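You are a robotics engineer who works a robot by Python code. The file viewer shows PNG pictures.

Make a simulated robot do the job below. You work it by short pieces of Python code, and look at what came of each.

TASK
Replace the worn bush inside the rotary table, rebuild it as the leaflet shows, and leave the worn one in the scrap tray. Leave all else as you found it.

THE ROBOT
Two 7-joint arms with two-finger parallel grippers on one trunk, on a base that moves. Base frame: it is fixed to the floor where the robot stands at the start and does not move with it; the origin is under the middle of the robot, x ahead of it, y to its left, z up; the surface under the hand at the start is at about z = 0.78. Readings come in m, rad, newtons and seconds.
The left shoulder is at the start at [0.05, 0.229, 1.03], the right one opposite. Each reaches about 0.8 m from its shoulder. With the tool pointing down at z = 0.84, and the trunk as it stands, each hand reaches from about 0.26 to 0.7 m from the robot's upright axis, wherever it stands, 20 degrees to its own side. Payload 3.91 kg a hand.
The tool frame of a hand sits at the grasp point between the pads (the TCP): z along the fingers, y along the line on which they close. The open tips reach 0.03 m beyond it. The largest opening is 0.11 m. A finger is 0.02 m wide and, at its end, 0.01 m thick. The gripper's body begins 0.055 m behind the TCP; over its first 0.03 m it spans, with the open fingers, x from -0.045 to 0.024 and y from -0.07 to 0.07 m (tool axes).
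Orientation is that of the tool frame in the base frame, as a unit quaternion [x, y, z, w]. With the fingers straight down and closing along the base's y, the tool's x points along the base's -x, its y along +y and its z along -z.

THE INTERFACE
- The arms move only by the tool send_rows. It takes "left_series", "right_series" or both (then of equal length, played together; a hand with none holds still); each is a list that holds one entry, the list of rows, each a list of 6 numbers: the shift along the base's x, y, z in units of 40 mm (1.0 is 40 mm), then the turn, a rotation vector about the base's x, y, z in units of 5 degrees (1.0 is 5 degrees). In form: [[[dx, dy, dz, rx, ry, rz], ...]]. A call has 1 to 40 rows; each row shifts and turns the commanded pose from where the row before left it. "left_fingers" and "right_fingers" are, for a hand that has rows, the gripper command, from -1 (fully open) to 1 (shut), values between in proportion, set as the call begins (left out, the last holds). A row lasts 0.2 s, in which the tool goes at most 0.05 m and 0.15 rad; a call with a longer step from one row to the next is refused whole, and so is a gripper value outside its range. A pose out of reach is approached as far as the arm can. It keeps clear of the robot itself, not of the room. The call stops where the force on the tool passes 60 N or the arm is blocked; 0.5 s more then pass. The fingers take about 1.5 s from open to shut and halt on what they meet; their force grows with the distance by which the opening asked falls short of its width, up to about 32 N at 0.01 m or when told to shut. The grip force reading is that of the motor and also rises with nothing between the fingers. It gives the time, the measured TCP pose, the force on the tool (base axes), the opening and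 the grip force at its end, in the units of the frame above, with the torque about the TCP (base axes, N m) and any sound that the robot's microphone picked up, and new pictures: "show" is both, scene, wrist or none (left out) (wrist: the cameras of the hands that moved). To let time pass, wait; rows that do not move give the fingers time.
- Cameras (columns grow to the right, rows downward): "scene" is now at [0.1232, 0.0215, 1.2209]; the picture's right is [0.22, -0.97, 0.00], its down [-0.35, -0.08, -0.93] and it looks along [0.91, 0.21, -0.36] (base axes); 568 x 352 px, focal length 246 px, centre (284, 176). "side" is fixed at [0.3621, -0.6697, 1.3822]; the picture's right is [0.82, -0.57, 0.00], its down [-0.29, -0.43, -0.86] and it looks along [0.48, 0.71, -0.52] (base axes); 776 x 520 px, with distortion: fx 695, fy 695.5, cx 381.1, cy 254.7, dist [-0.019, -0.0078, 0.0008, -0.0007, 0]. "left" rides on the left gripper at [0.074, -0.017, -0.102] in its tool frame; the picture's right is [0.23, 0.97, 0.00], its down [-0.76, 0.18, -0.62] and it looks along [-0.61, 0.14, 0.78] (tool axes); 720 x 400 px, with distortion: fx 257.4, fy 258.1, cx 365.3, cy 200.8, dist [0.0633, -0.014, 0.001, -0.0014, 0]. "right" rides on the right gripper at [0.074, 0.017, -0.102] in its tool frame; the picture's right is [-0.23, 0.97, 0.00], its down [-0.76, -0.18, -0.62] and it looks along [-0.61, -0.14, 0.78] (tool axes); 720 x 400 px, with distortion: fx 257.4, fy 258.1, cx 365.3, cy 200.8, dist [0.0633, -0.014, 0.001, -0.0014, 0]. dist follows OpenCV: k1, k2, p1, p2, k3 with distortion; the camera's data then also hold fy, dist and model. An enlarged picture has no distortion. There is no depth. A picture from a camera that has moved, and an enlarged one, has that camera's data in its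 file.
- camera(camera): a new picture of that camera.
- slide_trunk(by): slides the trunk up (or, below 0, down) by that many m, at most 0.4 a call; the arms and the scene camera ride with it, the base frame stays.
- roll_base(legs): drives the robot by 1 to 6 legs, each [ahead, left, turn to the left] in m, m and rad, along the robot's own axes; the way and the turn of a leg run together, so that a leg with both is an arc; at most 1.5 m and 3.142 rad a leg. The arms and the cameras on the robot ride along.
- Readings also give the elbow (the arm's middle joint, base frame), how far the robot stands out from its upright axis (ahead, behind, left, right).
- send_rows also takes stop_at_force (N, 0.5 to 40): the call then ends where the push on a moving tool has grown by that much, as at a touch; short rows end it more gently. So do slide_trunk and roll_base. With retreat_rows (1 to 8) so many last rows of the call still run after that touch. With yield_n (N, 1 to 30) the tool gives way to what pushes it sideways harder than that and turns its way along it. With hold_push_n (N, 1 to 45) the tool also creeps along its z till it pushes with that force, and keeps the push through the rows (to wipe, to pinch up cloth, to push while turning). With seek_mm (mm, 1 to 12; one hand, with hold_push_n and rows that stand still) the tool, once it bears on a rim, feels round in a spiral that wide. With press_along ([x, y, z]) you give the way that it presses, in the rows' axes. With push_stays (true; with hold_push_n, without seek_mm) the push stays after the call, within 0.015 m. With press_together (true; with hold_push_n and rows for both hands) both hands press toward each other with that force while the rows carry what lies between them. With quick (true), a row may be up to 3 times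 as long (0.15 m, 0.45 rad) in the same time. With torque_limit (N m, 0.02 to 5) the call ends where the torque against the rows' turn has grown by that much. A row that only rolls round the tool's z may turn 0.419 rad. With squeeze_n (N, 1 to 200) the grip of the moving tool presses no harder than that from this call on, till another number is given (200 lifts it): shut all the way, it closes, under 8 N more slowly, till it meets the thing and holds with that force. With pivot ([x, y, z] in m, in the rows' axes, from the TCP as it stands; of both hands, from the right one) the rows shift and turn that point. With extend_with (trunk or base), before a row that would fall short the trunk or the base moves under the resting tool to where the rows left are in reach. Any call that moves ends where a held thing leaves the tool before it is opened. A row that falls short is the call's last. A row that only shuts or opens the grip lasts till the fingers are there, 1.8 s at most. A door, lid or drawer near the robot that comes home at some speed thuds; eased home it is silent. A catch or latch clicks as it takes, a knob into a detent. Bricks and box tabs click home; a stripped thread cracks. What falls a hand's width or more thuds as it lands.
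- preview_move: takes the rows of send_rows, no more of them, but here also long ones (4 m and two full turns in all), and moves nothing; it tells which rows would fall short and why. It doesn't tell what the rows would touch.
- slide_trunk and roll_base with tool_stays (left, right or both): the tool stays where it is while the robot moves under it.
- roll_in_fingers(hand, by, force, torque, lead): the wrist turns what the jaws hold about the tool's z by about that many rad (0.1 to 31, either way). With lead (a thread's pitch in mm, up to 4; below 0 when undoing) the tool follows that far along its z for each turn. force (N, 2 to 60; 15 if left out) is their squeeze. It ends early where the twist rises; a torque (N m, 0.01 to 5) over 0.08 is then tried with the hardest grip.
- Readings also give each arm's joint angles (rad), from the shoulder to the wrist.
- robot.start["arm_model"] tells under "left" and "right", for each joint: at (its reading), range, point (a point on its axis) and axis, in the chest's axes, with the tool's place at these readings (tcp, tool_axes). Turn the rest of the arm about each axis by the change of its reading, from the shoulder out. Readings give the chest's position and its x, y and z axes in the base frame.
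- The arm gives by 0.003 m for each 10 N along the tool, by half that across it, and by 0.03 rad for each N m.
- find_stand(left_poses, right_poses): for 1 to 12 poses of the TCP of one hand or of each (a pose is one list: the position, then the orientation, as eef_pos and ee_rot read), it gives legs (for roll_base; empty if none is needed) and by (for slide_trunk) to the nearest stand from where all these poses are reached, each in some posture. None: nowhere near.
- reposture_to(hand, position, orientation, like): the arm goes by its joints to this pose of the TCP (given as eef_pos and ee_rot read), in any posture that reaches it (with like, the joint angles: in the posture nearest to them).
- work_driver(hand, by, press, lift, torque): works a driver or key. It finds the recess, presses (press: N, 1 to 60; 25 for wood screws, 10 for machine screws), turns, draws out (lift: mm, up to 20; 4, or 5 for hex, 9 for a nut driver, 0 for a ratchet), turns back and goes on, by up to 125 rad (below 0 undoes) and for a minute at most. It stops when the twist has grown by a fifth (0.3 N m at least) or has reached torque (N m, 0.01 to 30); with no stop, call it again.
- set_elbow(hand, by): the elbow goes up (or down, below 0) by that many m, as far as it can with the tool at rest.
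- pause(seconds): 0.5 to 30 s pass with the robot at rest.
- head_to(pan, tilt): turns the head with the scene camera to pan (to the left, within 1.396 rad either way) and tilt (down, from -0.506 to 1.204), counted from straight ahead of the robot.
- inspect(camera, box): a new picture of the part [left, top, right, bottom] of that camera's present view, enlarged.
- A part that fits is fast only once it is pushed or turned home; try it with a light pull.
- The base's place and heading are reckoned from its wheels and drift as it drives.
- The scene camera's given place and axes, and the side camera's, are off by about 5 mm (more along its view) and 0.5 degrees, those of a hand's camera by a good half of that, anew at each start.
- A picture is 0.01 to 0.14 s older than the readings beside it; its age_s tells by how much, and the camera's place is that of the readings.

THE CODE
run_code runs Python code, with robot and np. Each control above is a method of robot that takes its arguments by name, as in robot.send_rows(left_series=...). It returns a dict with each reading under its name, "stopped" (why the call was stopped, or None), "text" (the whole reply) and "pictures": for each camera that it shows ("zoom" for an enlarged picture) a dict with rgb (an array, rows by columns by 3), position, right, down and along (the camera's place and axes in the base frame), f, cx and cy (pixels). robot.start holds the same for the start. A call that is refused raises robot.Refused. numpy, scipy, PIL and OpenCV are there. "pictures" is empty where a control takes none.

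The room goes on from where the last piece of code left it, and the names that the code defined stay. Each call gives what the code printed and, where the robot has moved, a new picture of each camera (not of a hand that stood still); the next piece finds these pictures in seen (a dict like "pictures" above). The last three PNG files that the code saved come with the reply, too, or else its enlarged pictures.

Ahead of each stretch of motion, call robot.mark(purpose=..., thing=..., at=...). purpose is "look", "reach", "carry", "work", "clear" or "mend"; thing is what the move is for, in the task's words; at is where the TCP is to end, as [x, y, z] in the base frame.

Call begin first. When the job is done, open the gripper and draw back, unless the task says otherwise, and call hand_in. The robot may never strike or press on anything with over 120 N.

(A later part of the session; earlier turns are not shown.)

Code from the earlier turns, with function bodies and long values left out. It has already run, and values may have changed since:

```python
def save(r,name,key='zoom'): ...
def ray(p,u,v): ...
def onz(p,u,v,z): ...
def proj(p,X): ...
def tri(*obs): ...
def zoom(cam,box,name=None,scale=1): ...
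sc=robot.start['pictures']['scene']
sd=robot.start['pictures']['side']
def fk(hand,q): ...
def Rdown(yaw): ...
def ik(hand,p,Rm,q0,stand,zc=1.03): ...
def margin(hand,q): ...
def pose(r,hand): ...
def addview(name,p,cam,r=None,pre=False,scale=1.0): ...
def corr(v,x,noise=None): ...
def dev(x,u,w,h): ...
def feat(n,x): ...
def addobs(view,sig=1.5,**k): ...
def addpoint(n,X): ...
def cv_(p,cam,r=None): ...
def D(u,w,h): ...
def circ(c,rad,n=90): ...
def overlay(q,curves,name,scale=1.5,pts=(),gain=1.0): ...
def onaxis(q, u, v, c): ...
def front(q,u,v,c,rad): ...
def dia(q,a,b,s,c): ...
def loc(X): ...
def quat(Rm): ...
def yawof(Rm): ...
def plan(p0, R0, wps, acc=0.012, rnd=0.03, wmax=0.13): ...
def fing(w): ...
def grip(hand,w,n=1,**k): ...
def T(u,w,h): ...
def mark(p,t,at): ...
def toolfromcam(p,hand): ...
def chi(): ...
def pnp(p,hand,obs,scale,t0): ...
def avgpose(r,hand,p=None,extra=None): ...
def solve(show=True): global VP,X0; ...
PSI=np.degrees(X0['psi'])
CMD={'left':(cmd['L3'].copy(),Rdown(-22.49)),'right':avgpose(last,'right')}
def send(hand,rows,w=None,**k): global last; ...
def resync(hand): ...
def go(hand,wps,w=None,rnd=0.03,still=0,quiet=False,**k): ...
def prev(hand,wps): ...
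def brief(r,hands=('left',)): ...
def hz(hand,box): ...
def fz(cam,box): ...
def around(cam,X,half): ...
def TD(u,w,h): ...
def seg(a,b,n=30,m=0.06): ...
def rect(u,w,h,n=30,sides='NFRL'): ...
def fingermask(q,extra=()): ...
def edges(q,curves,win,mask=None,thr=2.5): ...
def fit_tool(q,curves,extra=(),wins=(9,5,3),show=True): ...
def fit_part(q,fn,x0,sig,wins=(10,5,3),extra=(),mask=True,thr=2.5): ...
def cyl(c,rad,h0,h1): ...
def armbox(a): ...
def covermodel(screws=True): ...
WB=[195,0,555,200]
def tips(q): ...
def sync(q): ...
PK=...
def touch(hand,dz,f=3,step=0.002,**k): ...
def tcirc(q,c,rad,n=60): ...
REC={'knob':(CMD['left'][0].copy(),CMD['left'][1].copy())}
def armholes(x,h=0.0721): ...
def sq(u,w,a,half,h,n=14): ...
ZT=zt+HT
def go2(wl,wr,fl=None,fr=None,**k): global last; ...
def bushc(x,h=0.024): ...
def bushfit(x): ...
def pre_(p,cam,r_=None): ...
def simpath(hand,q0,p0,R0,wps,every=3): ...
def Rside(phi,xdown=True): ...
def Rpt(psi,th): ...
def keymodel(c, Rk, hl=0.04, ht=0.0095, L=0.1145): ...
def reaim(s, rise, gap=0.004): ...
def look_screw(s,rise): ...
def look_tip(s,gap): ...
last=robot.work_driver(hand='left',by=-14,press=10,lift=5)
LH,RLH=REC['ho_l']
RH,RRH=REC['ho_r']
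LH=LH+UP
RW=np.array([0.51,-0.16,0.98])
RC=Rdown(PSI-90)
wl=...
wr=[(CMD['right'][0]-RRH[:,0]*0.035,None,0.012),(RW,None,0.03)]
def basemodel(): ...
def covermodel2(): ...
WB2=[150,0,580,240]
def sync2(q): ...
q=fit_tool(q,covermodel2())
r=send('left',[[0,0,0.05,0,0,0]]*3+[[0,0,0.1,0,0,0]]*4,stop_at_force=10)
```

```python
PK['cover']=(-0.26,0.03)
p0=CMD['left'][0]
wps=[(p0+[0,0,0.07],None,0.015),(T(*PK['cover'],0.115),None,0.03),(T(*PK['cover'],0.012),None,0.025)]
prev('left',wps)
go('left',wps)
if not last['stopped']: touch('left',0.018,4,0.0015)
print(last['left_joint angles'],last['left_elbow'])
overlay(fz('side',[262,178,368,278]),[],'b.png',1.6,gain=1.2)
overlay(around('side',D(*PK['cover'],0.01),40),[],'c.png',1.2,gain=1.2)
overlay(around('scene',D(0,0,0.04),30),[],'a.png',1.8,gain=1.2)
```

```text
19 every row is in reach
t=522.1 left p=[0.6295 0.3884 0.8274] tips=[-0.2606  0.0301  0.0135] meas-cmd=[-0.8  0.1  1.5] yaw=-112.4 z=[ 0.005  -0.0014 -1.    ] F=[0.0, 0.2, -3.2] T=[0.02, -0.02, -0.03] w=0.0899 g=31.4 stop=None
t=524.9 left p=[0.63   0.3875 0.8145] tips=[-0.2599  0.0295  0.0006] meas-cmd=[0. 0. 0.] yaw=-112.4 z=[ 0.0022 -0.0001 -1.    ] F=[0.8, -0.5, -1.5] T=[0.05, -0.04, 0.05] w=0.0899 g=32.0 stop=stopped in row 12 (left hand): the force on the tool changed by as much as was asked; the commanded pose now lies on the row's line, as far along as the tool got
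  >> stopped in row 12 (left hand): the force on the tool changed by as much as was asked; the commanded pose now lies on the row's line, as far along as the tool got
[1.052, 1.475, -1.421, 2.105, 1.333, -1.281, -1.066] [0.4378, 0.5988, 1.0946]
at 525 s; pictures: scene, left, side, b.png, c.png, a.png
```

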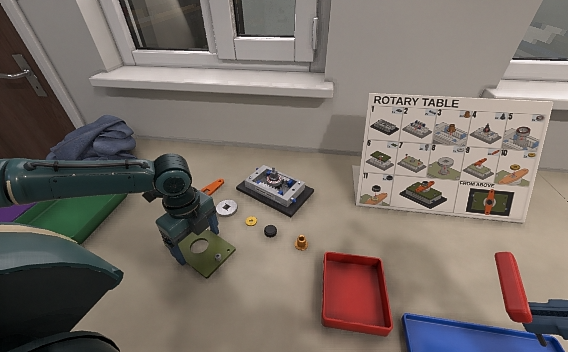

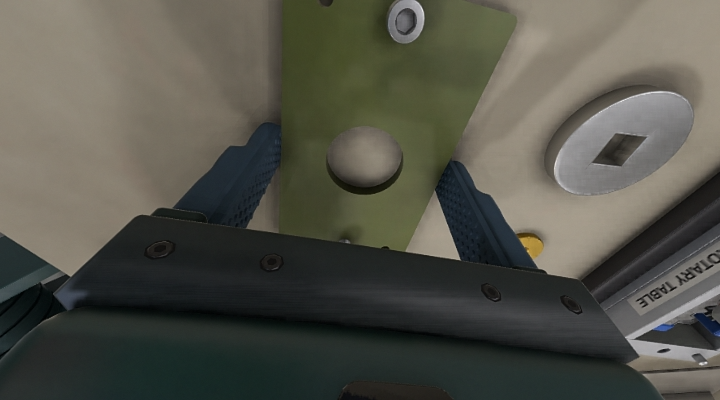

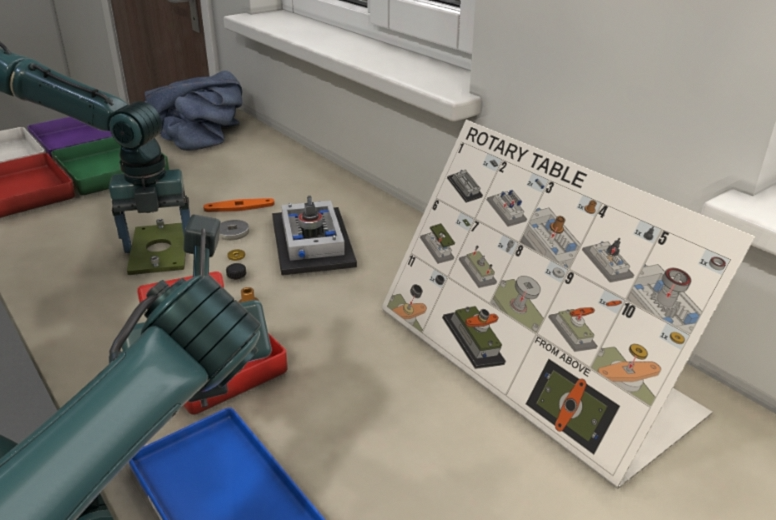

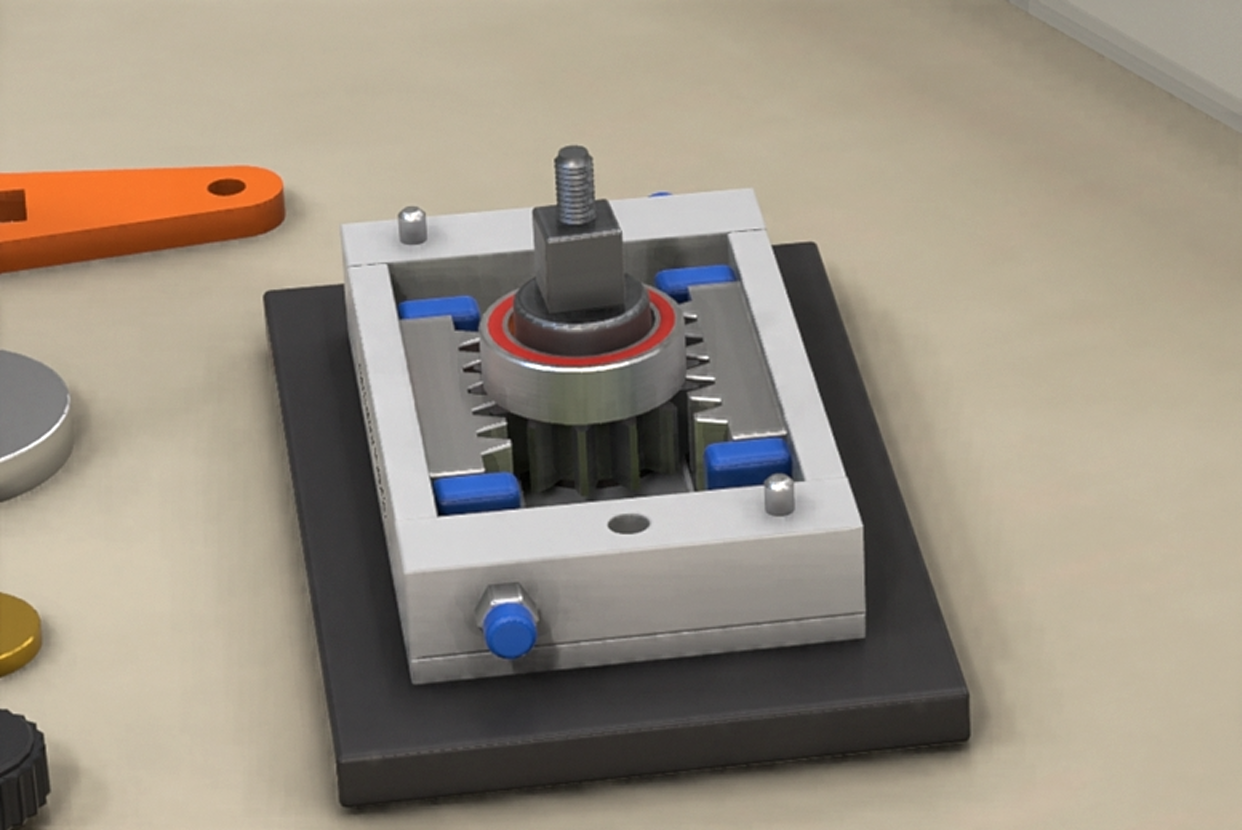

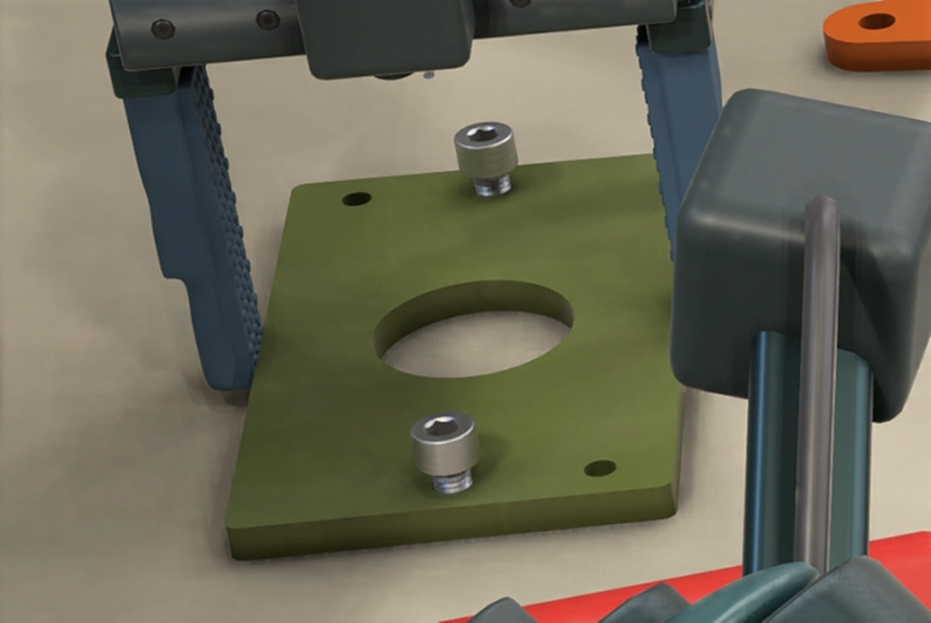

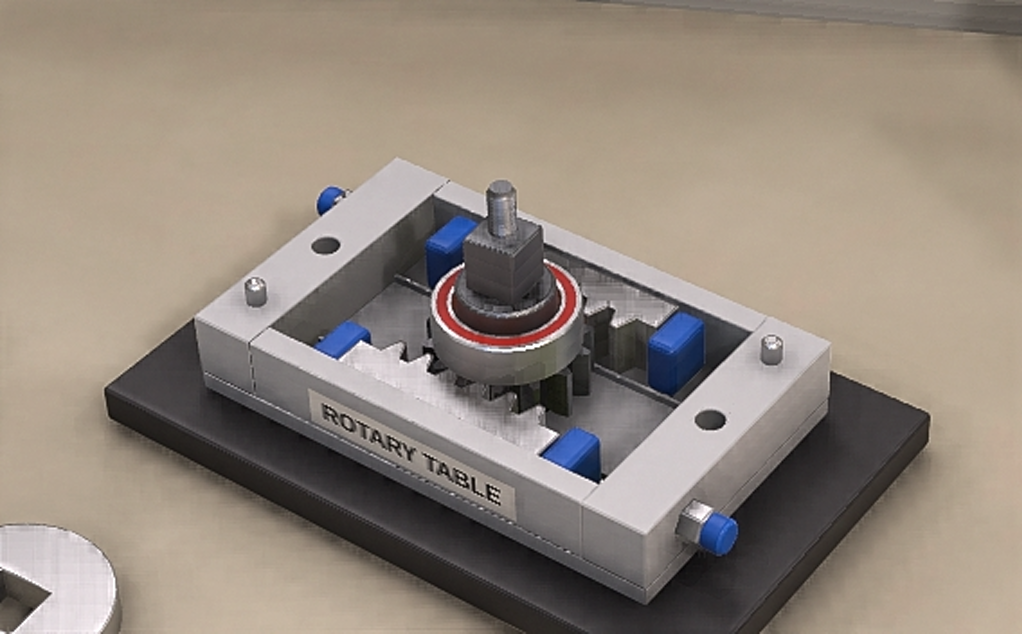

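```python
REC['cover']=(CMD['left'][0].copy(),CMD['left'][1].copy())
mark('clear','cover',T(*PK['cover'],0.05))
send('left',[[0,0,-0.015,0,0,0],np.zeros(6)],w=0.106); brief(last)
REC['cover']=(CMD['left'][0].copy(),CMD['left'][1].copy())
p0=CMD['left'][0]
mark('reach','pinion',T(0,0,0.056))
go('left',[(p0+[0,0,0.06],None,0.025),(T(-0.2,0.025,0.085),Rdown(PSI-80),0.03)],quiet=True)
go('left',[(T(-0.08,0.01,0.118),Rdown(PSI-30),0.035),(T(0,0,0.118),Rdown(PSI+3),0.03),(T(0,0,0.08),None,0.015)],w=0.04)
print(last['left_joint angles'],last['left_elbow'])
HH=0.038
def housmodel(): return rect(X0['hu'],X0['hw'],HH,sides='FRL')+[circ(D(0,s*X0['s'],HH),0.0042,24) for s in(-1,1)]+rect(X0['pu']+.0002,X0['pw']+.0002,X0['hp']-.0008,sides='RL')+rect(X0['pu'],X0['pw'],0.0008,sides='N')+rect(X0['hu'],X0['hw'],X0['hp'],sides='N')
q=hz('left',WB); q=fit_tool(q,housmodel(),[cyl(D(0,0,0),0.024,0.02,0.055)]); overlay(q,housmodel(),'a.png',2,gain=1.1)
q2=hz('left',[305,75,425,185]); q2.update({k:q[k] for k in('position','right','down','along','tool')}); overlay(q2,sq(0,0,np.radians(3),0.0078,0.0708),'b.png',2,gain=1.5)
```

```text
t=525.7 left p=[0.6313 0.3872 0.8138] tips=[-0.2586  0.0297 -0.0001] meas-cmd=[ 1.3  0.2 -0.1] yaw=-112.4 z=[ 0.0039 -0.0006 -1.    ] F=[0.7, 1.2, -0.8] T=[-0.01, -0.02, -0.03] w=0.1063 g=0.1 stop=None
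t=530.9 left p=[0.8583 0.262  0.892 ] tips=[-0.0011  0.001   0.0781] meas-cmd=[-1.1  1.  -1.9] yaw=-19.8 z=[ 0.0004  0.0007 -1.    ] F=[-0.2, -0.5, -0.3] T=[-0.01, 0.0, 0.01] w=0.0405 g=0.2 stop=None
[1.349, 0.668, -1.264, 1.11, 1.34, -1.642, 0.297] [0.603, 0.4263, 1.065]
fit: tips=[-1.7283  0.5536 78.9335] yaw=-19.77 zaxis(dev)=[-0.0012 -0.0022 -1.    ] n=216 med=0.23px true-cmd=[-1.7283  0.5536 -1.0665]
at 531 s; pictures: scene, left, side, a.png, b.png
```

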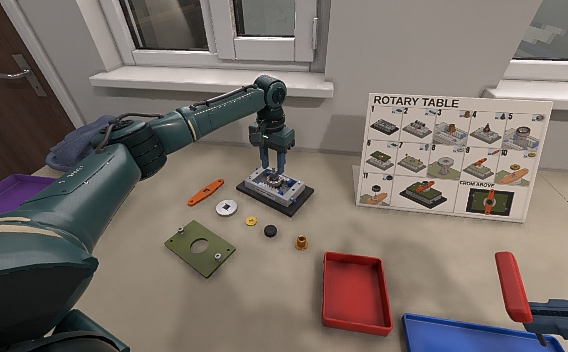

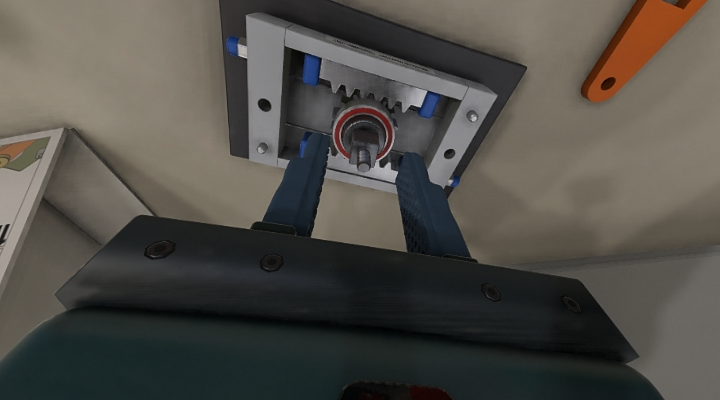

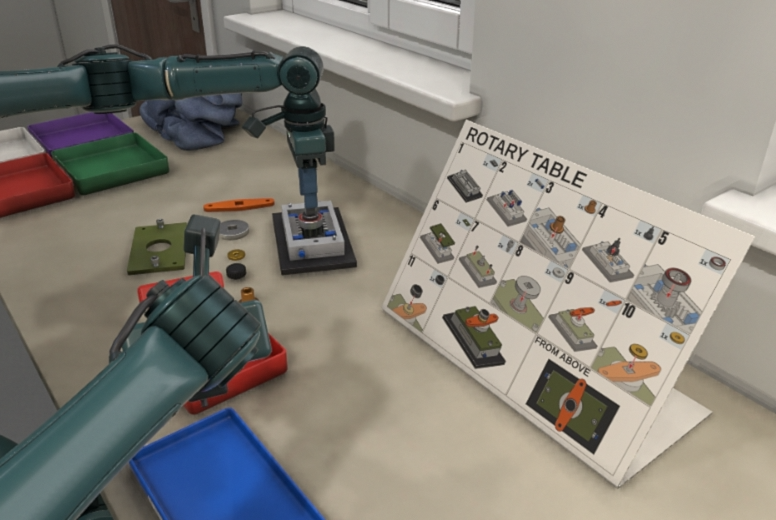

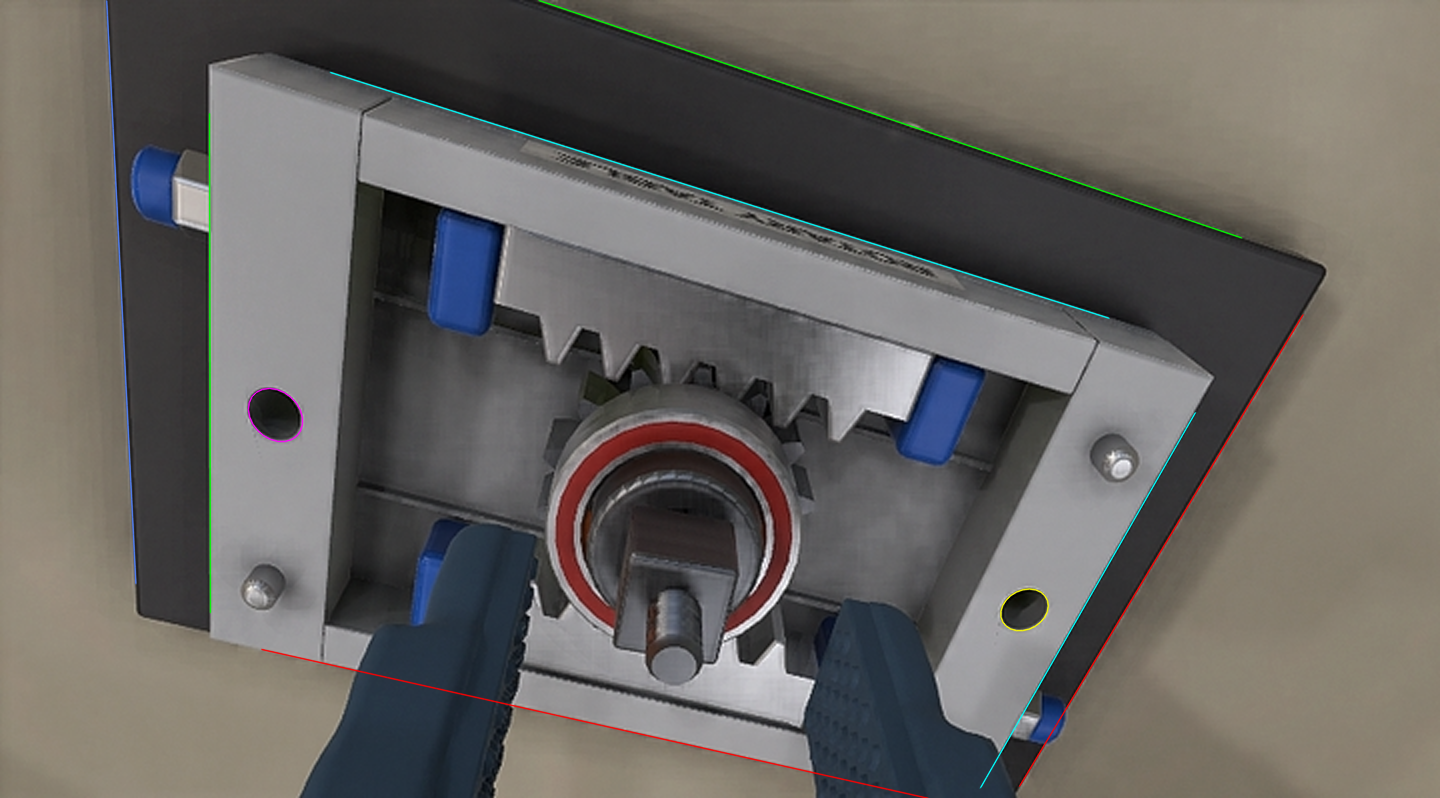

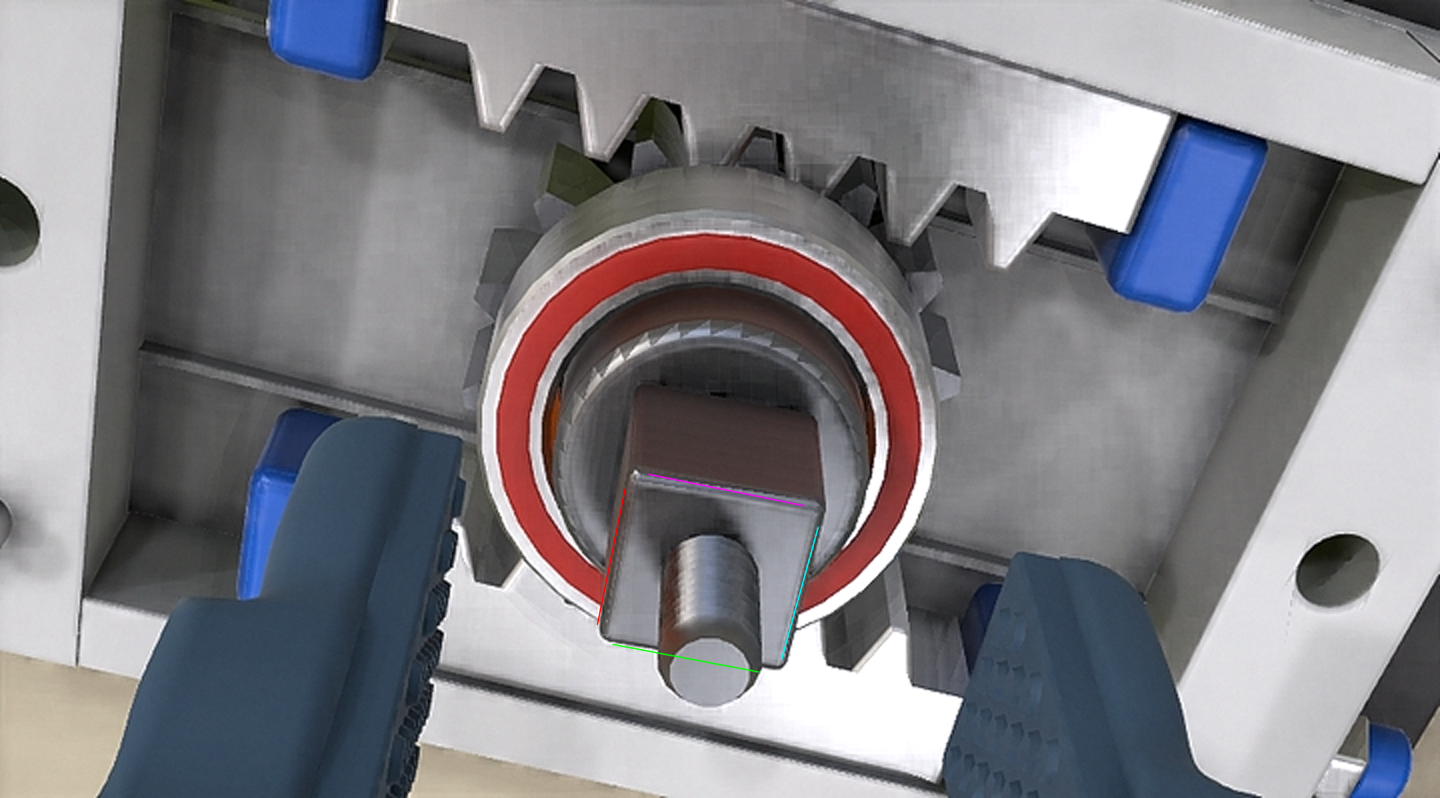

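```python
REC['mesh']=q2
sync(q)
go('left',[(T(0,0,0.0556),Rdown(PSI+3.2),0.01)])
grip('left',0.0,2,squeeze_n=200)
q=hz('left',WB); q=fit_tool(q,housmodel(),[cyl(D(0,0,0),0.024,0.02,0.055)]); REC['pin_on']=q; REC['pin_cmd']=(CMD['left'][0].copy(),CMD['left'][1].copy())
overlay(q,[],'a.png',1.6,gain=1.1)
mark('carry','pinion with its bearing',T(*PK['pinion'],0.035))
r=send('left',[[0,0,0.05,0,0,0]]*2+[[0,0,0.11,0,0,0]]*8,stop_at_force=8); brief(r)
overlay(fz('side',[262,165,368,265]),[],'b.png',1.4,gain=1.2)
overlay(around('scene',D(0,0,0.05),30),[],'c.png',1.8,gain=1.2)
```

```text
t=531.9 left p=[0.8597 0.26   0.8689] tips=[ 0.001  -0.0003  0.055 ] meas-cmd=[ 1.  -0.3 -0.6] yaw=-19.3 z=[-0.0002  0.0006 -1.    ] F=[-0.1, 0.2, 0.2] T=[0.0, -0.04, -0.01] w=0.0405 g=0.1 stop=None
t=532.9 left p=[0.8598 0.2603 0.8691] tips=[0.001  0.     0.0552] meas-cmd=[ 1.   0.  -0.4] yaw=-19.2 z=[ 0.0014 -0.0001 -1.    ] F=[1.5, 0.7, 0.3] T=[0.02, -0.03, 0.0] w=0.0156 g=32.4 stop=None
  >> left_mean force: [0.19, 0.23, 0.53]
fit: tips=[ 1.1203  0.0167 55.9046] yaw=-19.27 zaxis(dev)=[ 0.     -0.0021 -1.    ] n=208 med=0.23px true-cmd=[1.1203 0.0167 0.3046]
t=535.4 left p=[0.8613 0.2607 0.9097] tips=[0.0022 0.001  0.0958] meas-cmd=[2.2 1.  1. ] yaw=-19.2 z=[-0.0002  0.0006 -1.    ] F=[-0.2, -0.7, -3.1] T=[-0.03, -0.02, -0.02] w=0.0156 g=31.7 stop=None
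at 535 s; pictures: scene, left, side, a.png, b.png, c.png
```

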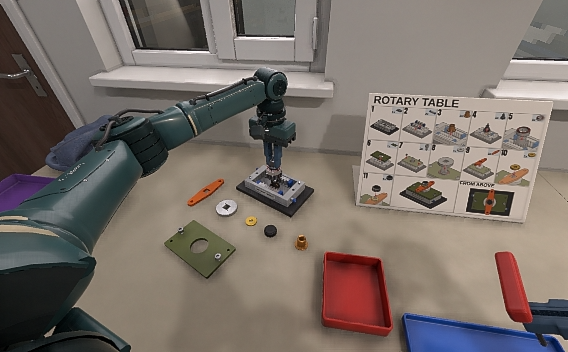

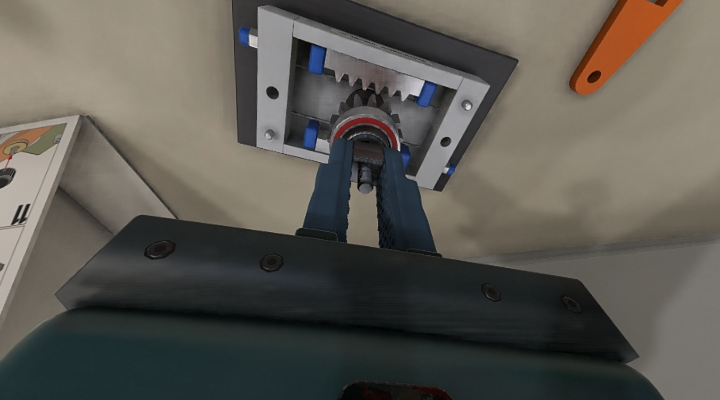

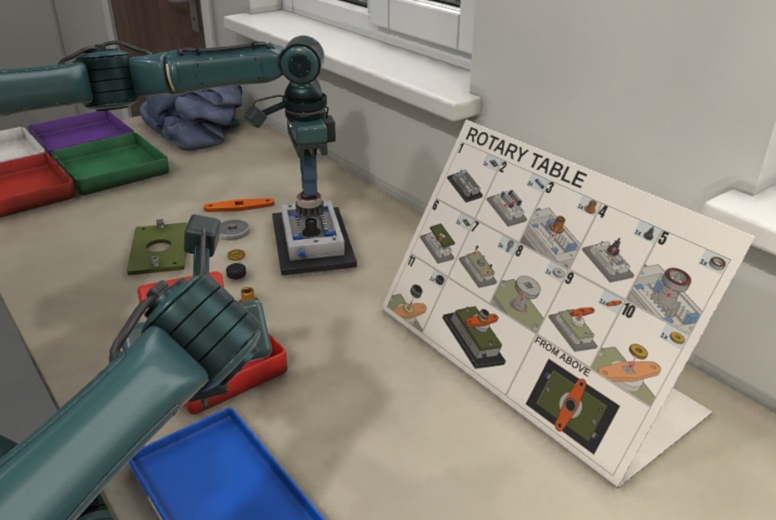

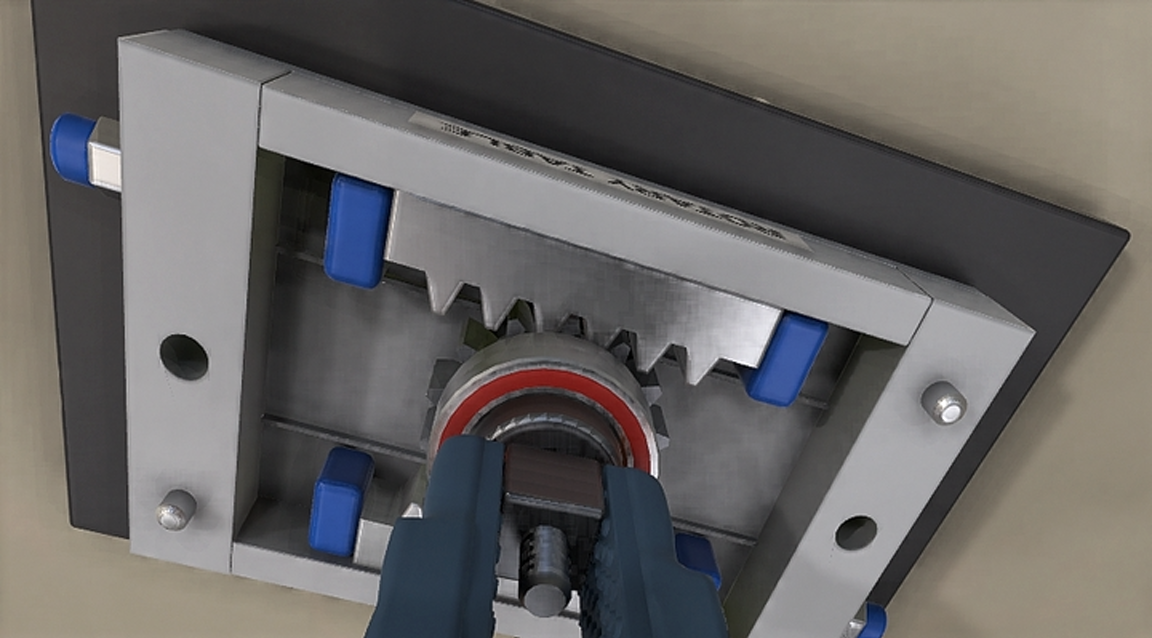

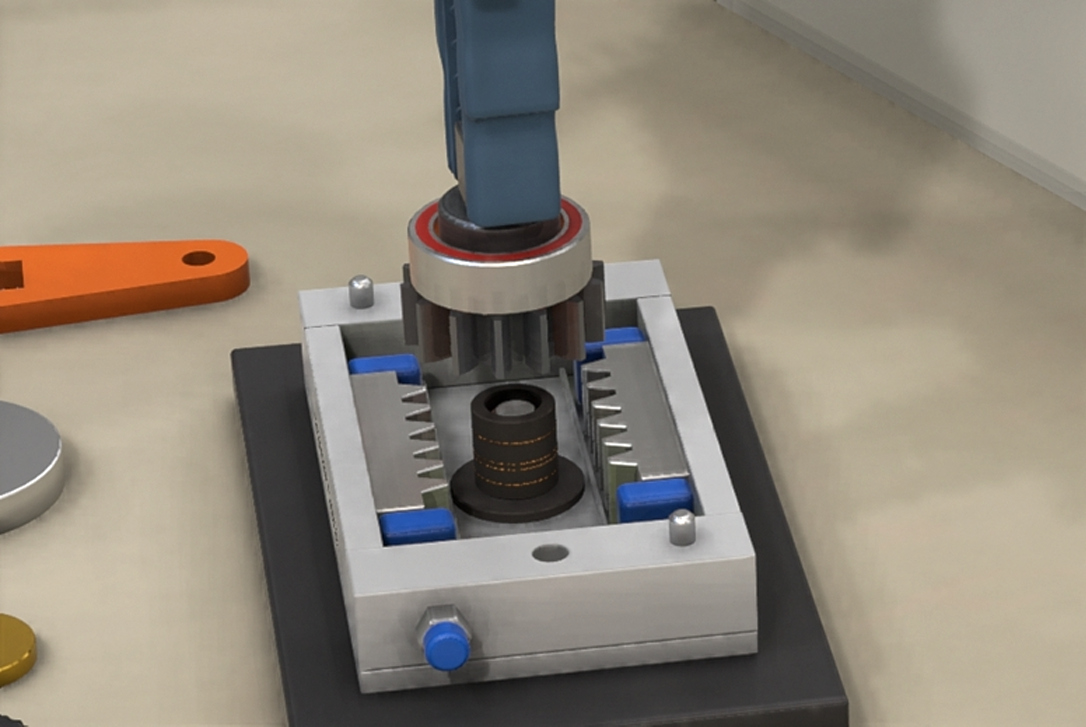

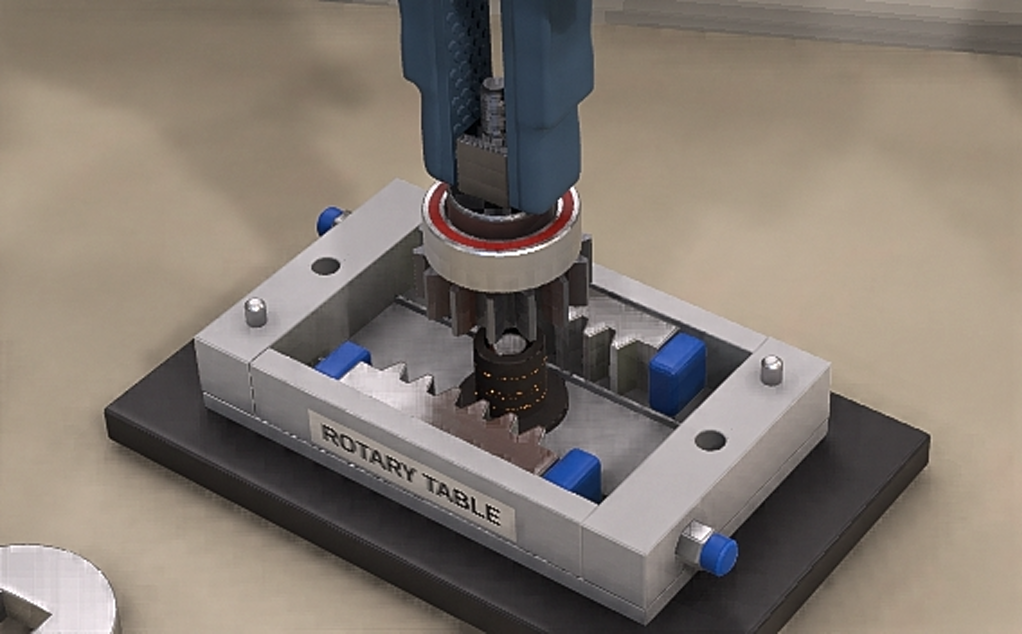

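```python
p0=CMD['left'][0]
wps=[(T(-0.005,-0.03,0.108),None,0.025),(T(*PK['pinion'],0.105),None,0.03),(T(*PK['pinion'],0.041),None,0.02)]
go('left',wps)
if not last['stopped']: touch('left',0.014,4,0.0015)
s=fz('side',[283,203,343,248]); c=D(0,0,0)
overlay(s,[circ(D(0,0,0.019),0.0158),circ(D(0,0,0.041),0.0096)],'b.png',1.4,gain=1.3)
overlay(around('scene',D(*PK['pinion'],0.03),30),[],'c.png',1.4,gain=1.2)
```

```text
t=538.0 left p=[0.7696 0.1186 0.8551] tips=[-0.028  -0.1655  0.0412] meas-cmd=[ 1.9 -0.5  0.2] yaw=-19.2 z=[ 0.001  -0.0005 -1.    ] F=[0.1, -0.8, -3.4] T=[0.02, 0.0, -0.02] w=0.0156 g=31.9 stop=None
t=540.4 left p=[0.7692 0.1195 0.846 ] tips=[-0.0288 -0.1648  0.032 ] meas-cmd=[0. 0. 0.] yaw=-19.2 z=[-0.0006 -0.0001 -1.    ] F=[0.4, -0.6, -2.7] T=[-0.03, 0.01, 0.05] w=0.0156 g=32.4 stop=stopped in row 10 (left hand): the force on the tool changed by as much as was asked; the commanded pose now lies on the row's line, as far along as the tool got
  >> stopped in row 10 (left hand): the force on the tool changed by as much as was asked; the commanded pose now lies on the row's line, as far along as the tool got
at 540 s; pictures: scene, left, side, b.png, c.png
```

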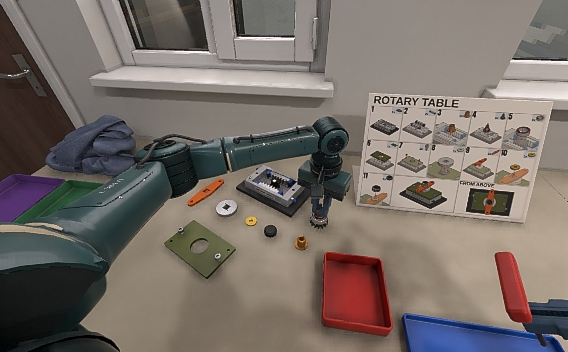

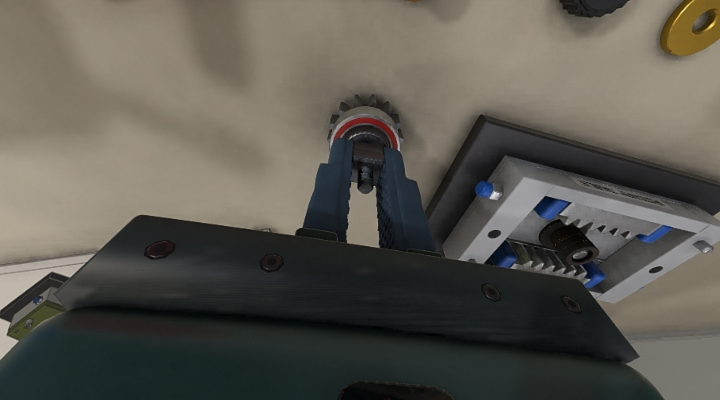

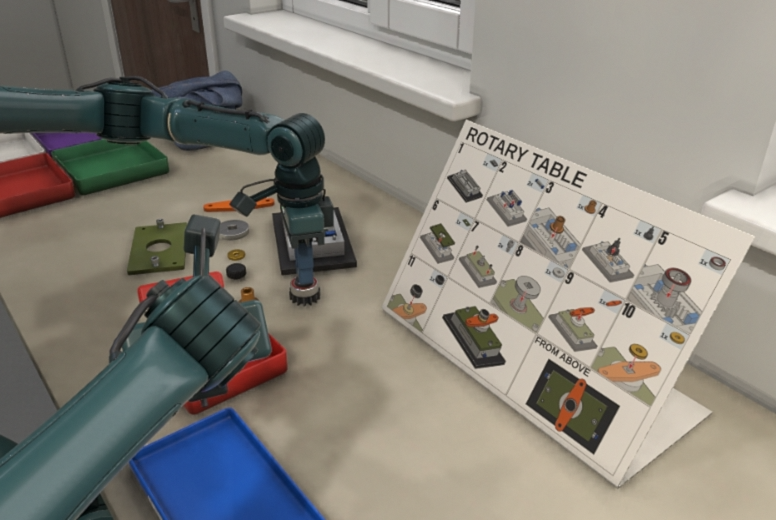

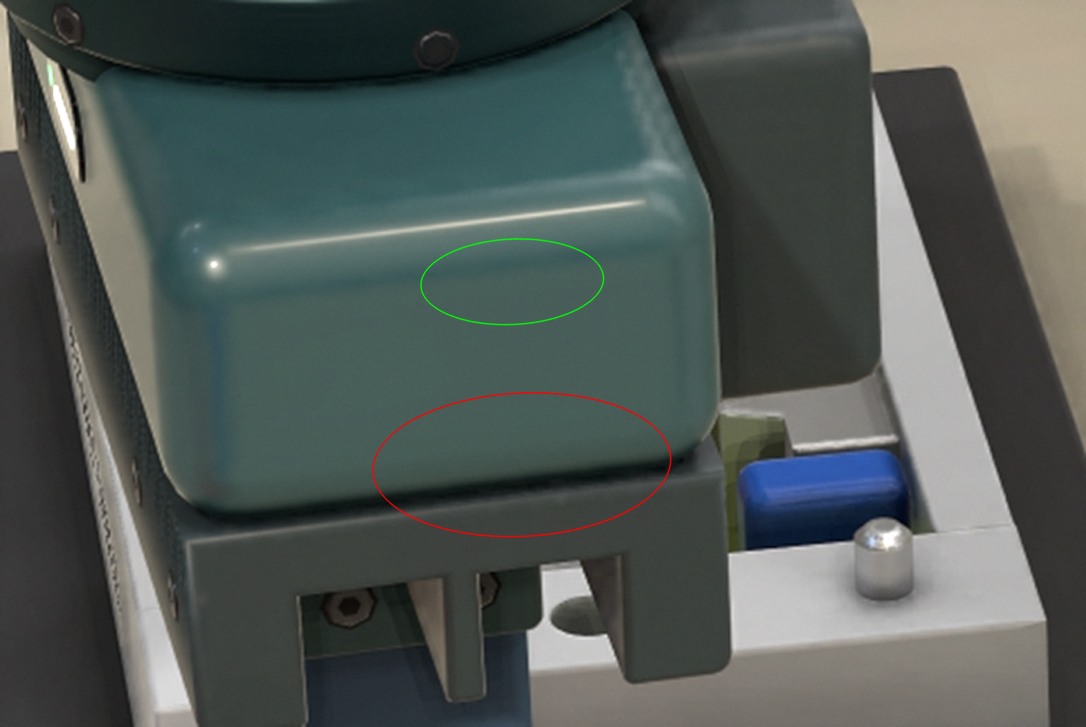

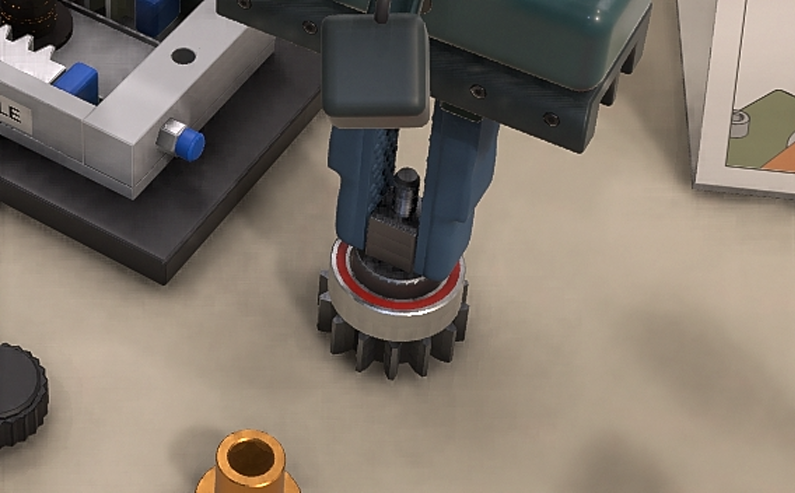

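```python
mark('clear','pinion',T(*PK['pinion'],0.09))
send('left',[[0,0,-0.01,0,0,0],np.zeros(6)],w=0.036); brief(last)
REC['pinion']=(CMD['left'][0].copy(),CMD['left'][1].copy()); p0=CMD['left'][0]
mark('reach','worn bush',T(0,0,0.026))
go('left',[(p0+[0,0,0.062],None,0.025),(T(0,0,0.09),Rdown(PSI),0.03),(T(0,0,0.05),None,0.015)],rnd=0.02)
q=hz('left',WB); q=fit_tool(q,housmodel(),[cyl(D(0,0,0),0.012,0.02,0.045)])
def zq(q,box):
    q2=hz(q['raw']['cam'],box); q2.update({k:q[k] for k in('position','right','down','along','tool')}); return q2
q2=zq(q,[305,75,425,185])
def bushdev(x): return [circ(D(x[0],x[1],x[2]),0.0096,50),circ(D(x[0],x[1],x[3]),0.0158,60)]
x=fit_part(q2,bushdev,[0,0,0.042,0.019],[.0005,.0005,.003,.003]); print(x*1e3,q2['pf'])
overlay(q2,bushdev(x),'b.png',2,gain=1.5)
overlay(fz('side',[283,203,343,248]),bushdev(x),'a.png',1.2,gain=1.3)
```

```text
t=541.1 left p=[0.7693 0.1196 0.846 ] tips=[-0.0288 -0.1646  0.0321] meas-cmd=[0.1 0.1 0.5] yaw=-19.2 z=[-0.0004  0.0008 -1.    ] F=[-0.6, -0.3, -0.2] T=[-0.03, 0.01, 0.0] w=0.0356 g=0.1 stop=None
t=543.9 left p=[0.86   0.2609 0.8627] tips=[0.0011 0.0007 0.0488] meas-cmd=[ 1.   0.6 -1.2] yaw=-22.7 z=[ 0.006   0.0003 -1.    ] F=[-0.6, -1.0, -0.2] T=[-0.02, 0.01, 0.0] w=0.0356 g=0.1 stop=None
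fit: tips=[ 0.7886  0.5363 49.5746] yaw=-22.72 zaxis(dev)=[ 0.0031  0.0017 -1.    ] n=201 med=0.25px true-cmd=[ 0.7886  0.5363 -0.4254]
[-1.992  -0.5274 44.4284 22.9879] (98, 0.63)
at 544 s; pictures: scene, left, side, b.png, a.png
```

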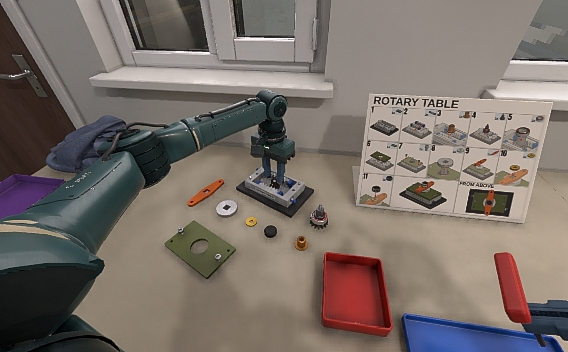

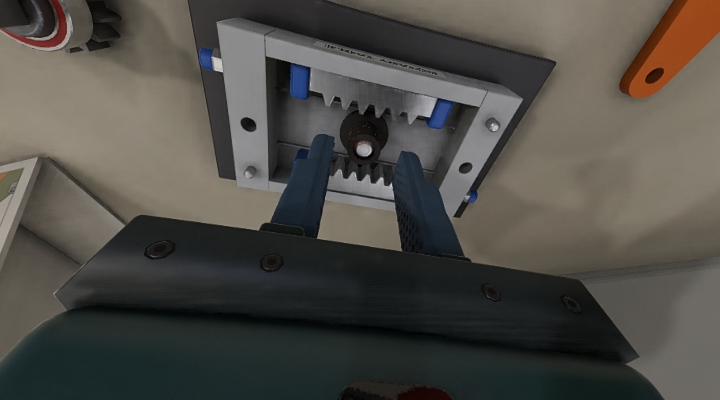

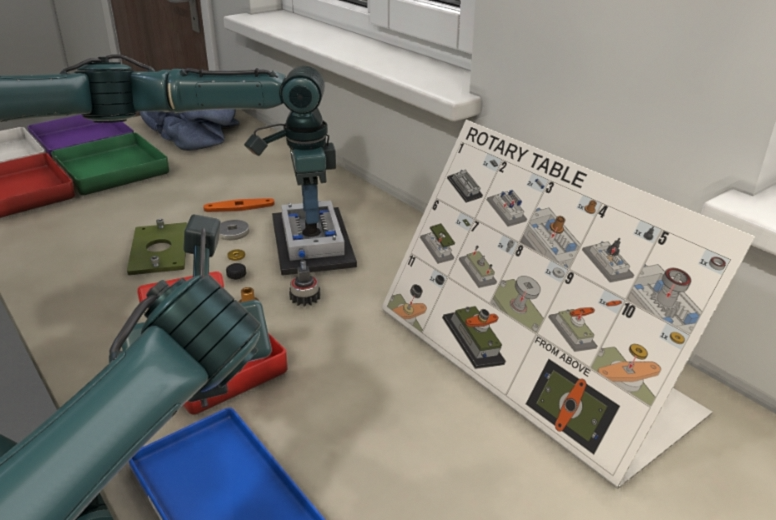

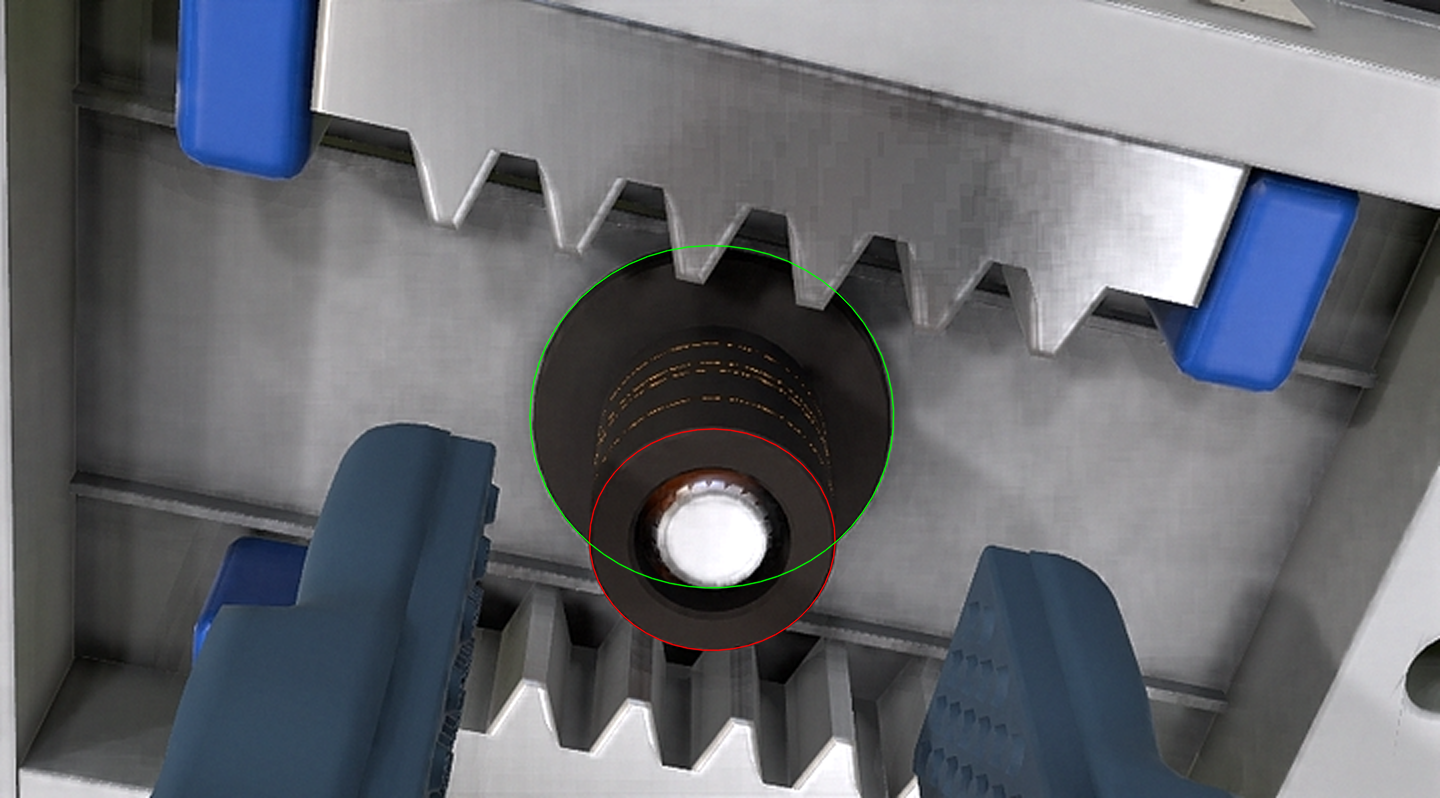

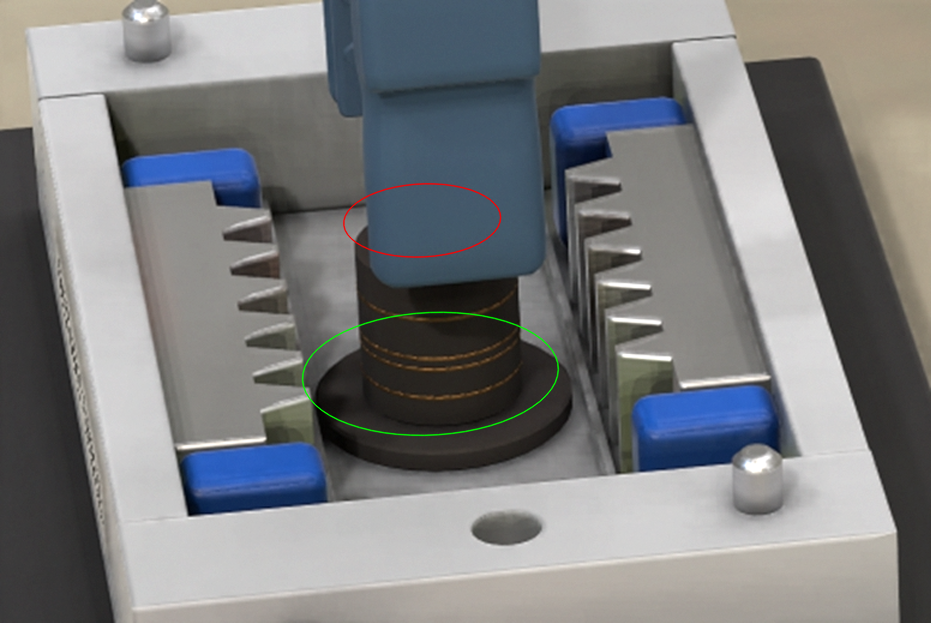

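```python
sync(q)
go('left',[(T(-0.0003,-0.0002,0.026),Rdown(PSI),0.008)],stop_at_force=5)
grip('left',0.0,2,squeeze_n=20)
q=hz('left',WB); q=fit_tool(q,housmodel(),[cyl(D(0,0,0),0.012,0.02,0.045)]); REC['bush_on']=zq(q,[305,95,425,205])
SCRAP=np.array([0.595,0.03,ZT+0.04])
mark('carry','worn bush to the scrap tray',SCRAP)
r=send('left',[[0,0,0.05,0,0,0]]*2+[[0,0,0.11,0,0,0]]*7,stop_at_force=10); brief(r)
s=fz('side',[283,195,343,240]); overlay(s,[circ(D(0,0,0.038),0.006)],'a.png',1.2,gain=1.3)
s0=cv_(sd,'side'); c0=pre_(sc,'scene')
print('scrap corners',[np.round(tri((s0,*a),(c0,*b))[0],3) for a,b in[((151,347),(299,290)),((243,311),(304,248)),((287,349),(349,250)),((190,394),(354,295))]])
```

```text
t=545.2 left p=[0.8582 0.2601 0.8392] tips=[-0.0003 -0.0006  0.0253] meas-cmd=[-0.1 -0.6 -0.7] yaw=-22.7 z=[ 0.0064  0.0044 -1.    ] F=[-0.1, 0.5, -0.6] T=[-0.03, 0.0, 0.0] w=0.0356 g=0.1 stop=None
t=546.4 left p=[0.8601 0.2604 0.8393] tips=[0.0014 0.0004 0.0254] meas-cmd=[ 1.5  0.4 -0.6] yaw=-22.6 z=[ 0.0087  0.0047 -1.    ] F=[1.7, 2.3, 0.1] T=[0.03, -0.01, -0.02] w=0.0191 g=17.1 stop=None
  >> left_mean force: [0.86, 0.89, -0.01]
fit: tips=[ 0.4109 -0.2623 26.4265] yaw=-22.62 zaxis(dev)=[ 0.0032  0.0051 -1.    ] n=163 med=0.25px true-cmd=[ 0.7109 -0.0623  0.4265]
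t=548.5 left p=[0.8581 0.2601 0.876 ] tips=[-0.0005 -0.0008  0.0621] meas-cmd=[-0.3 -0.6  1.3] yaw=-22.7 z=[ 0.0018 -0.0002 -1.    ] F=[0.3, -0.1, -0.5] T=[0.02, -0.02, -0.01] w=0.0191 g=17.1 stop=None
scrap corners [array([0.52 , 0.087, 0.812]), array([0.656, 0.096, 0.814]), array([ 0.666, -0.018,  0.818]), array([ 0.53 , -0.027,  0.813])]
at 548 s; pictures: scene, left, side, a.png
```

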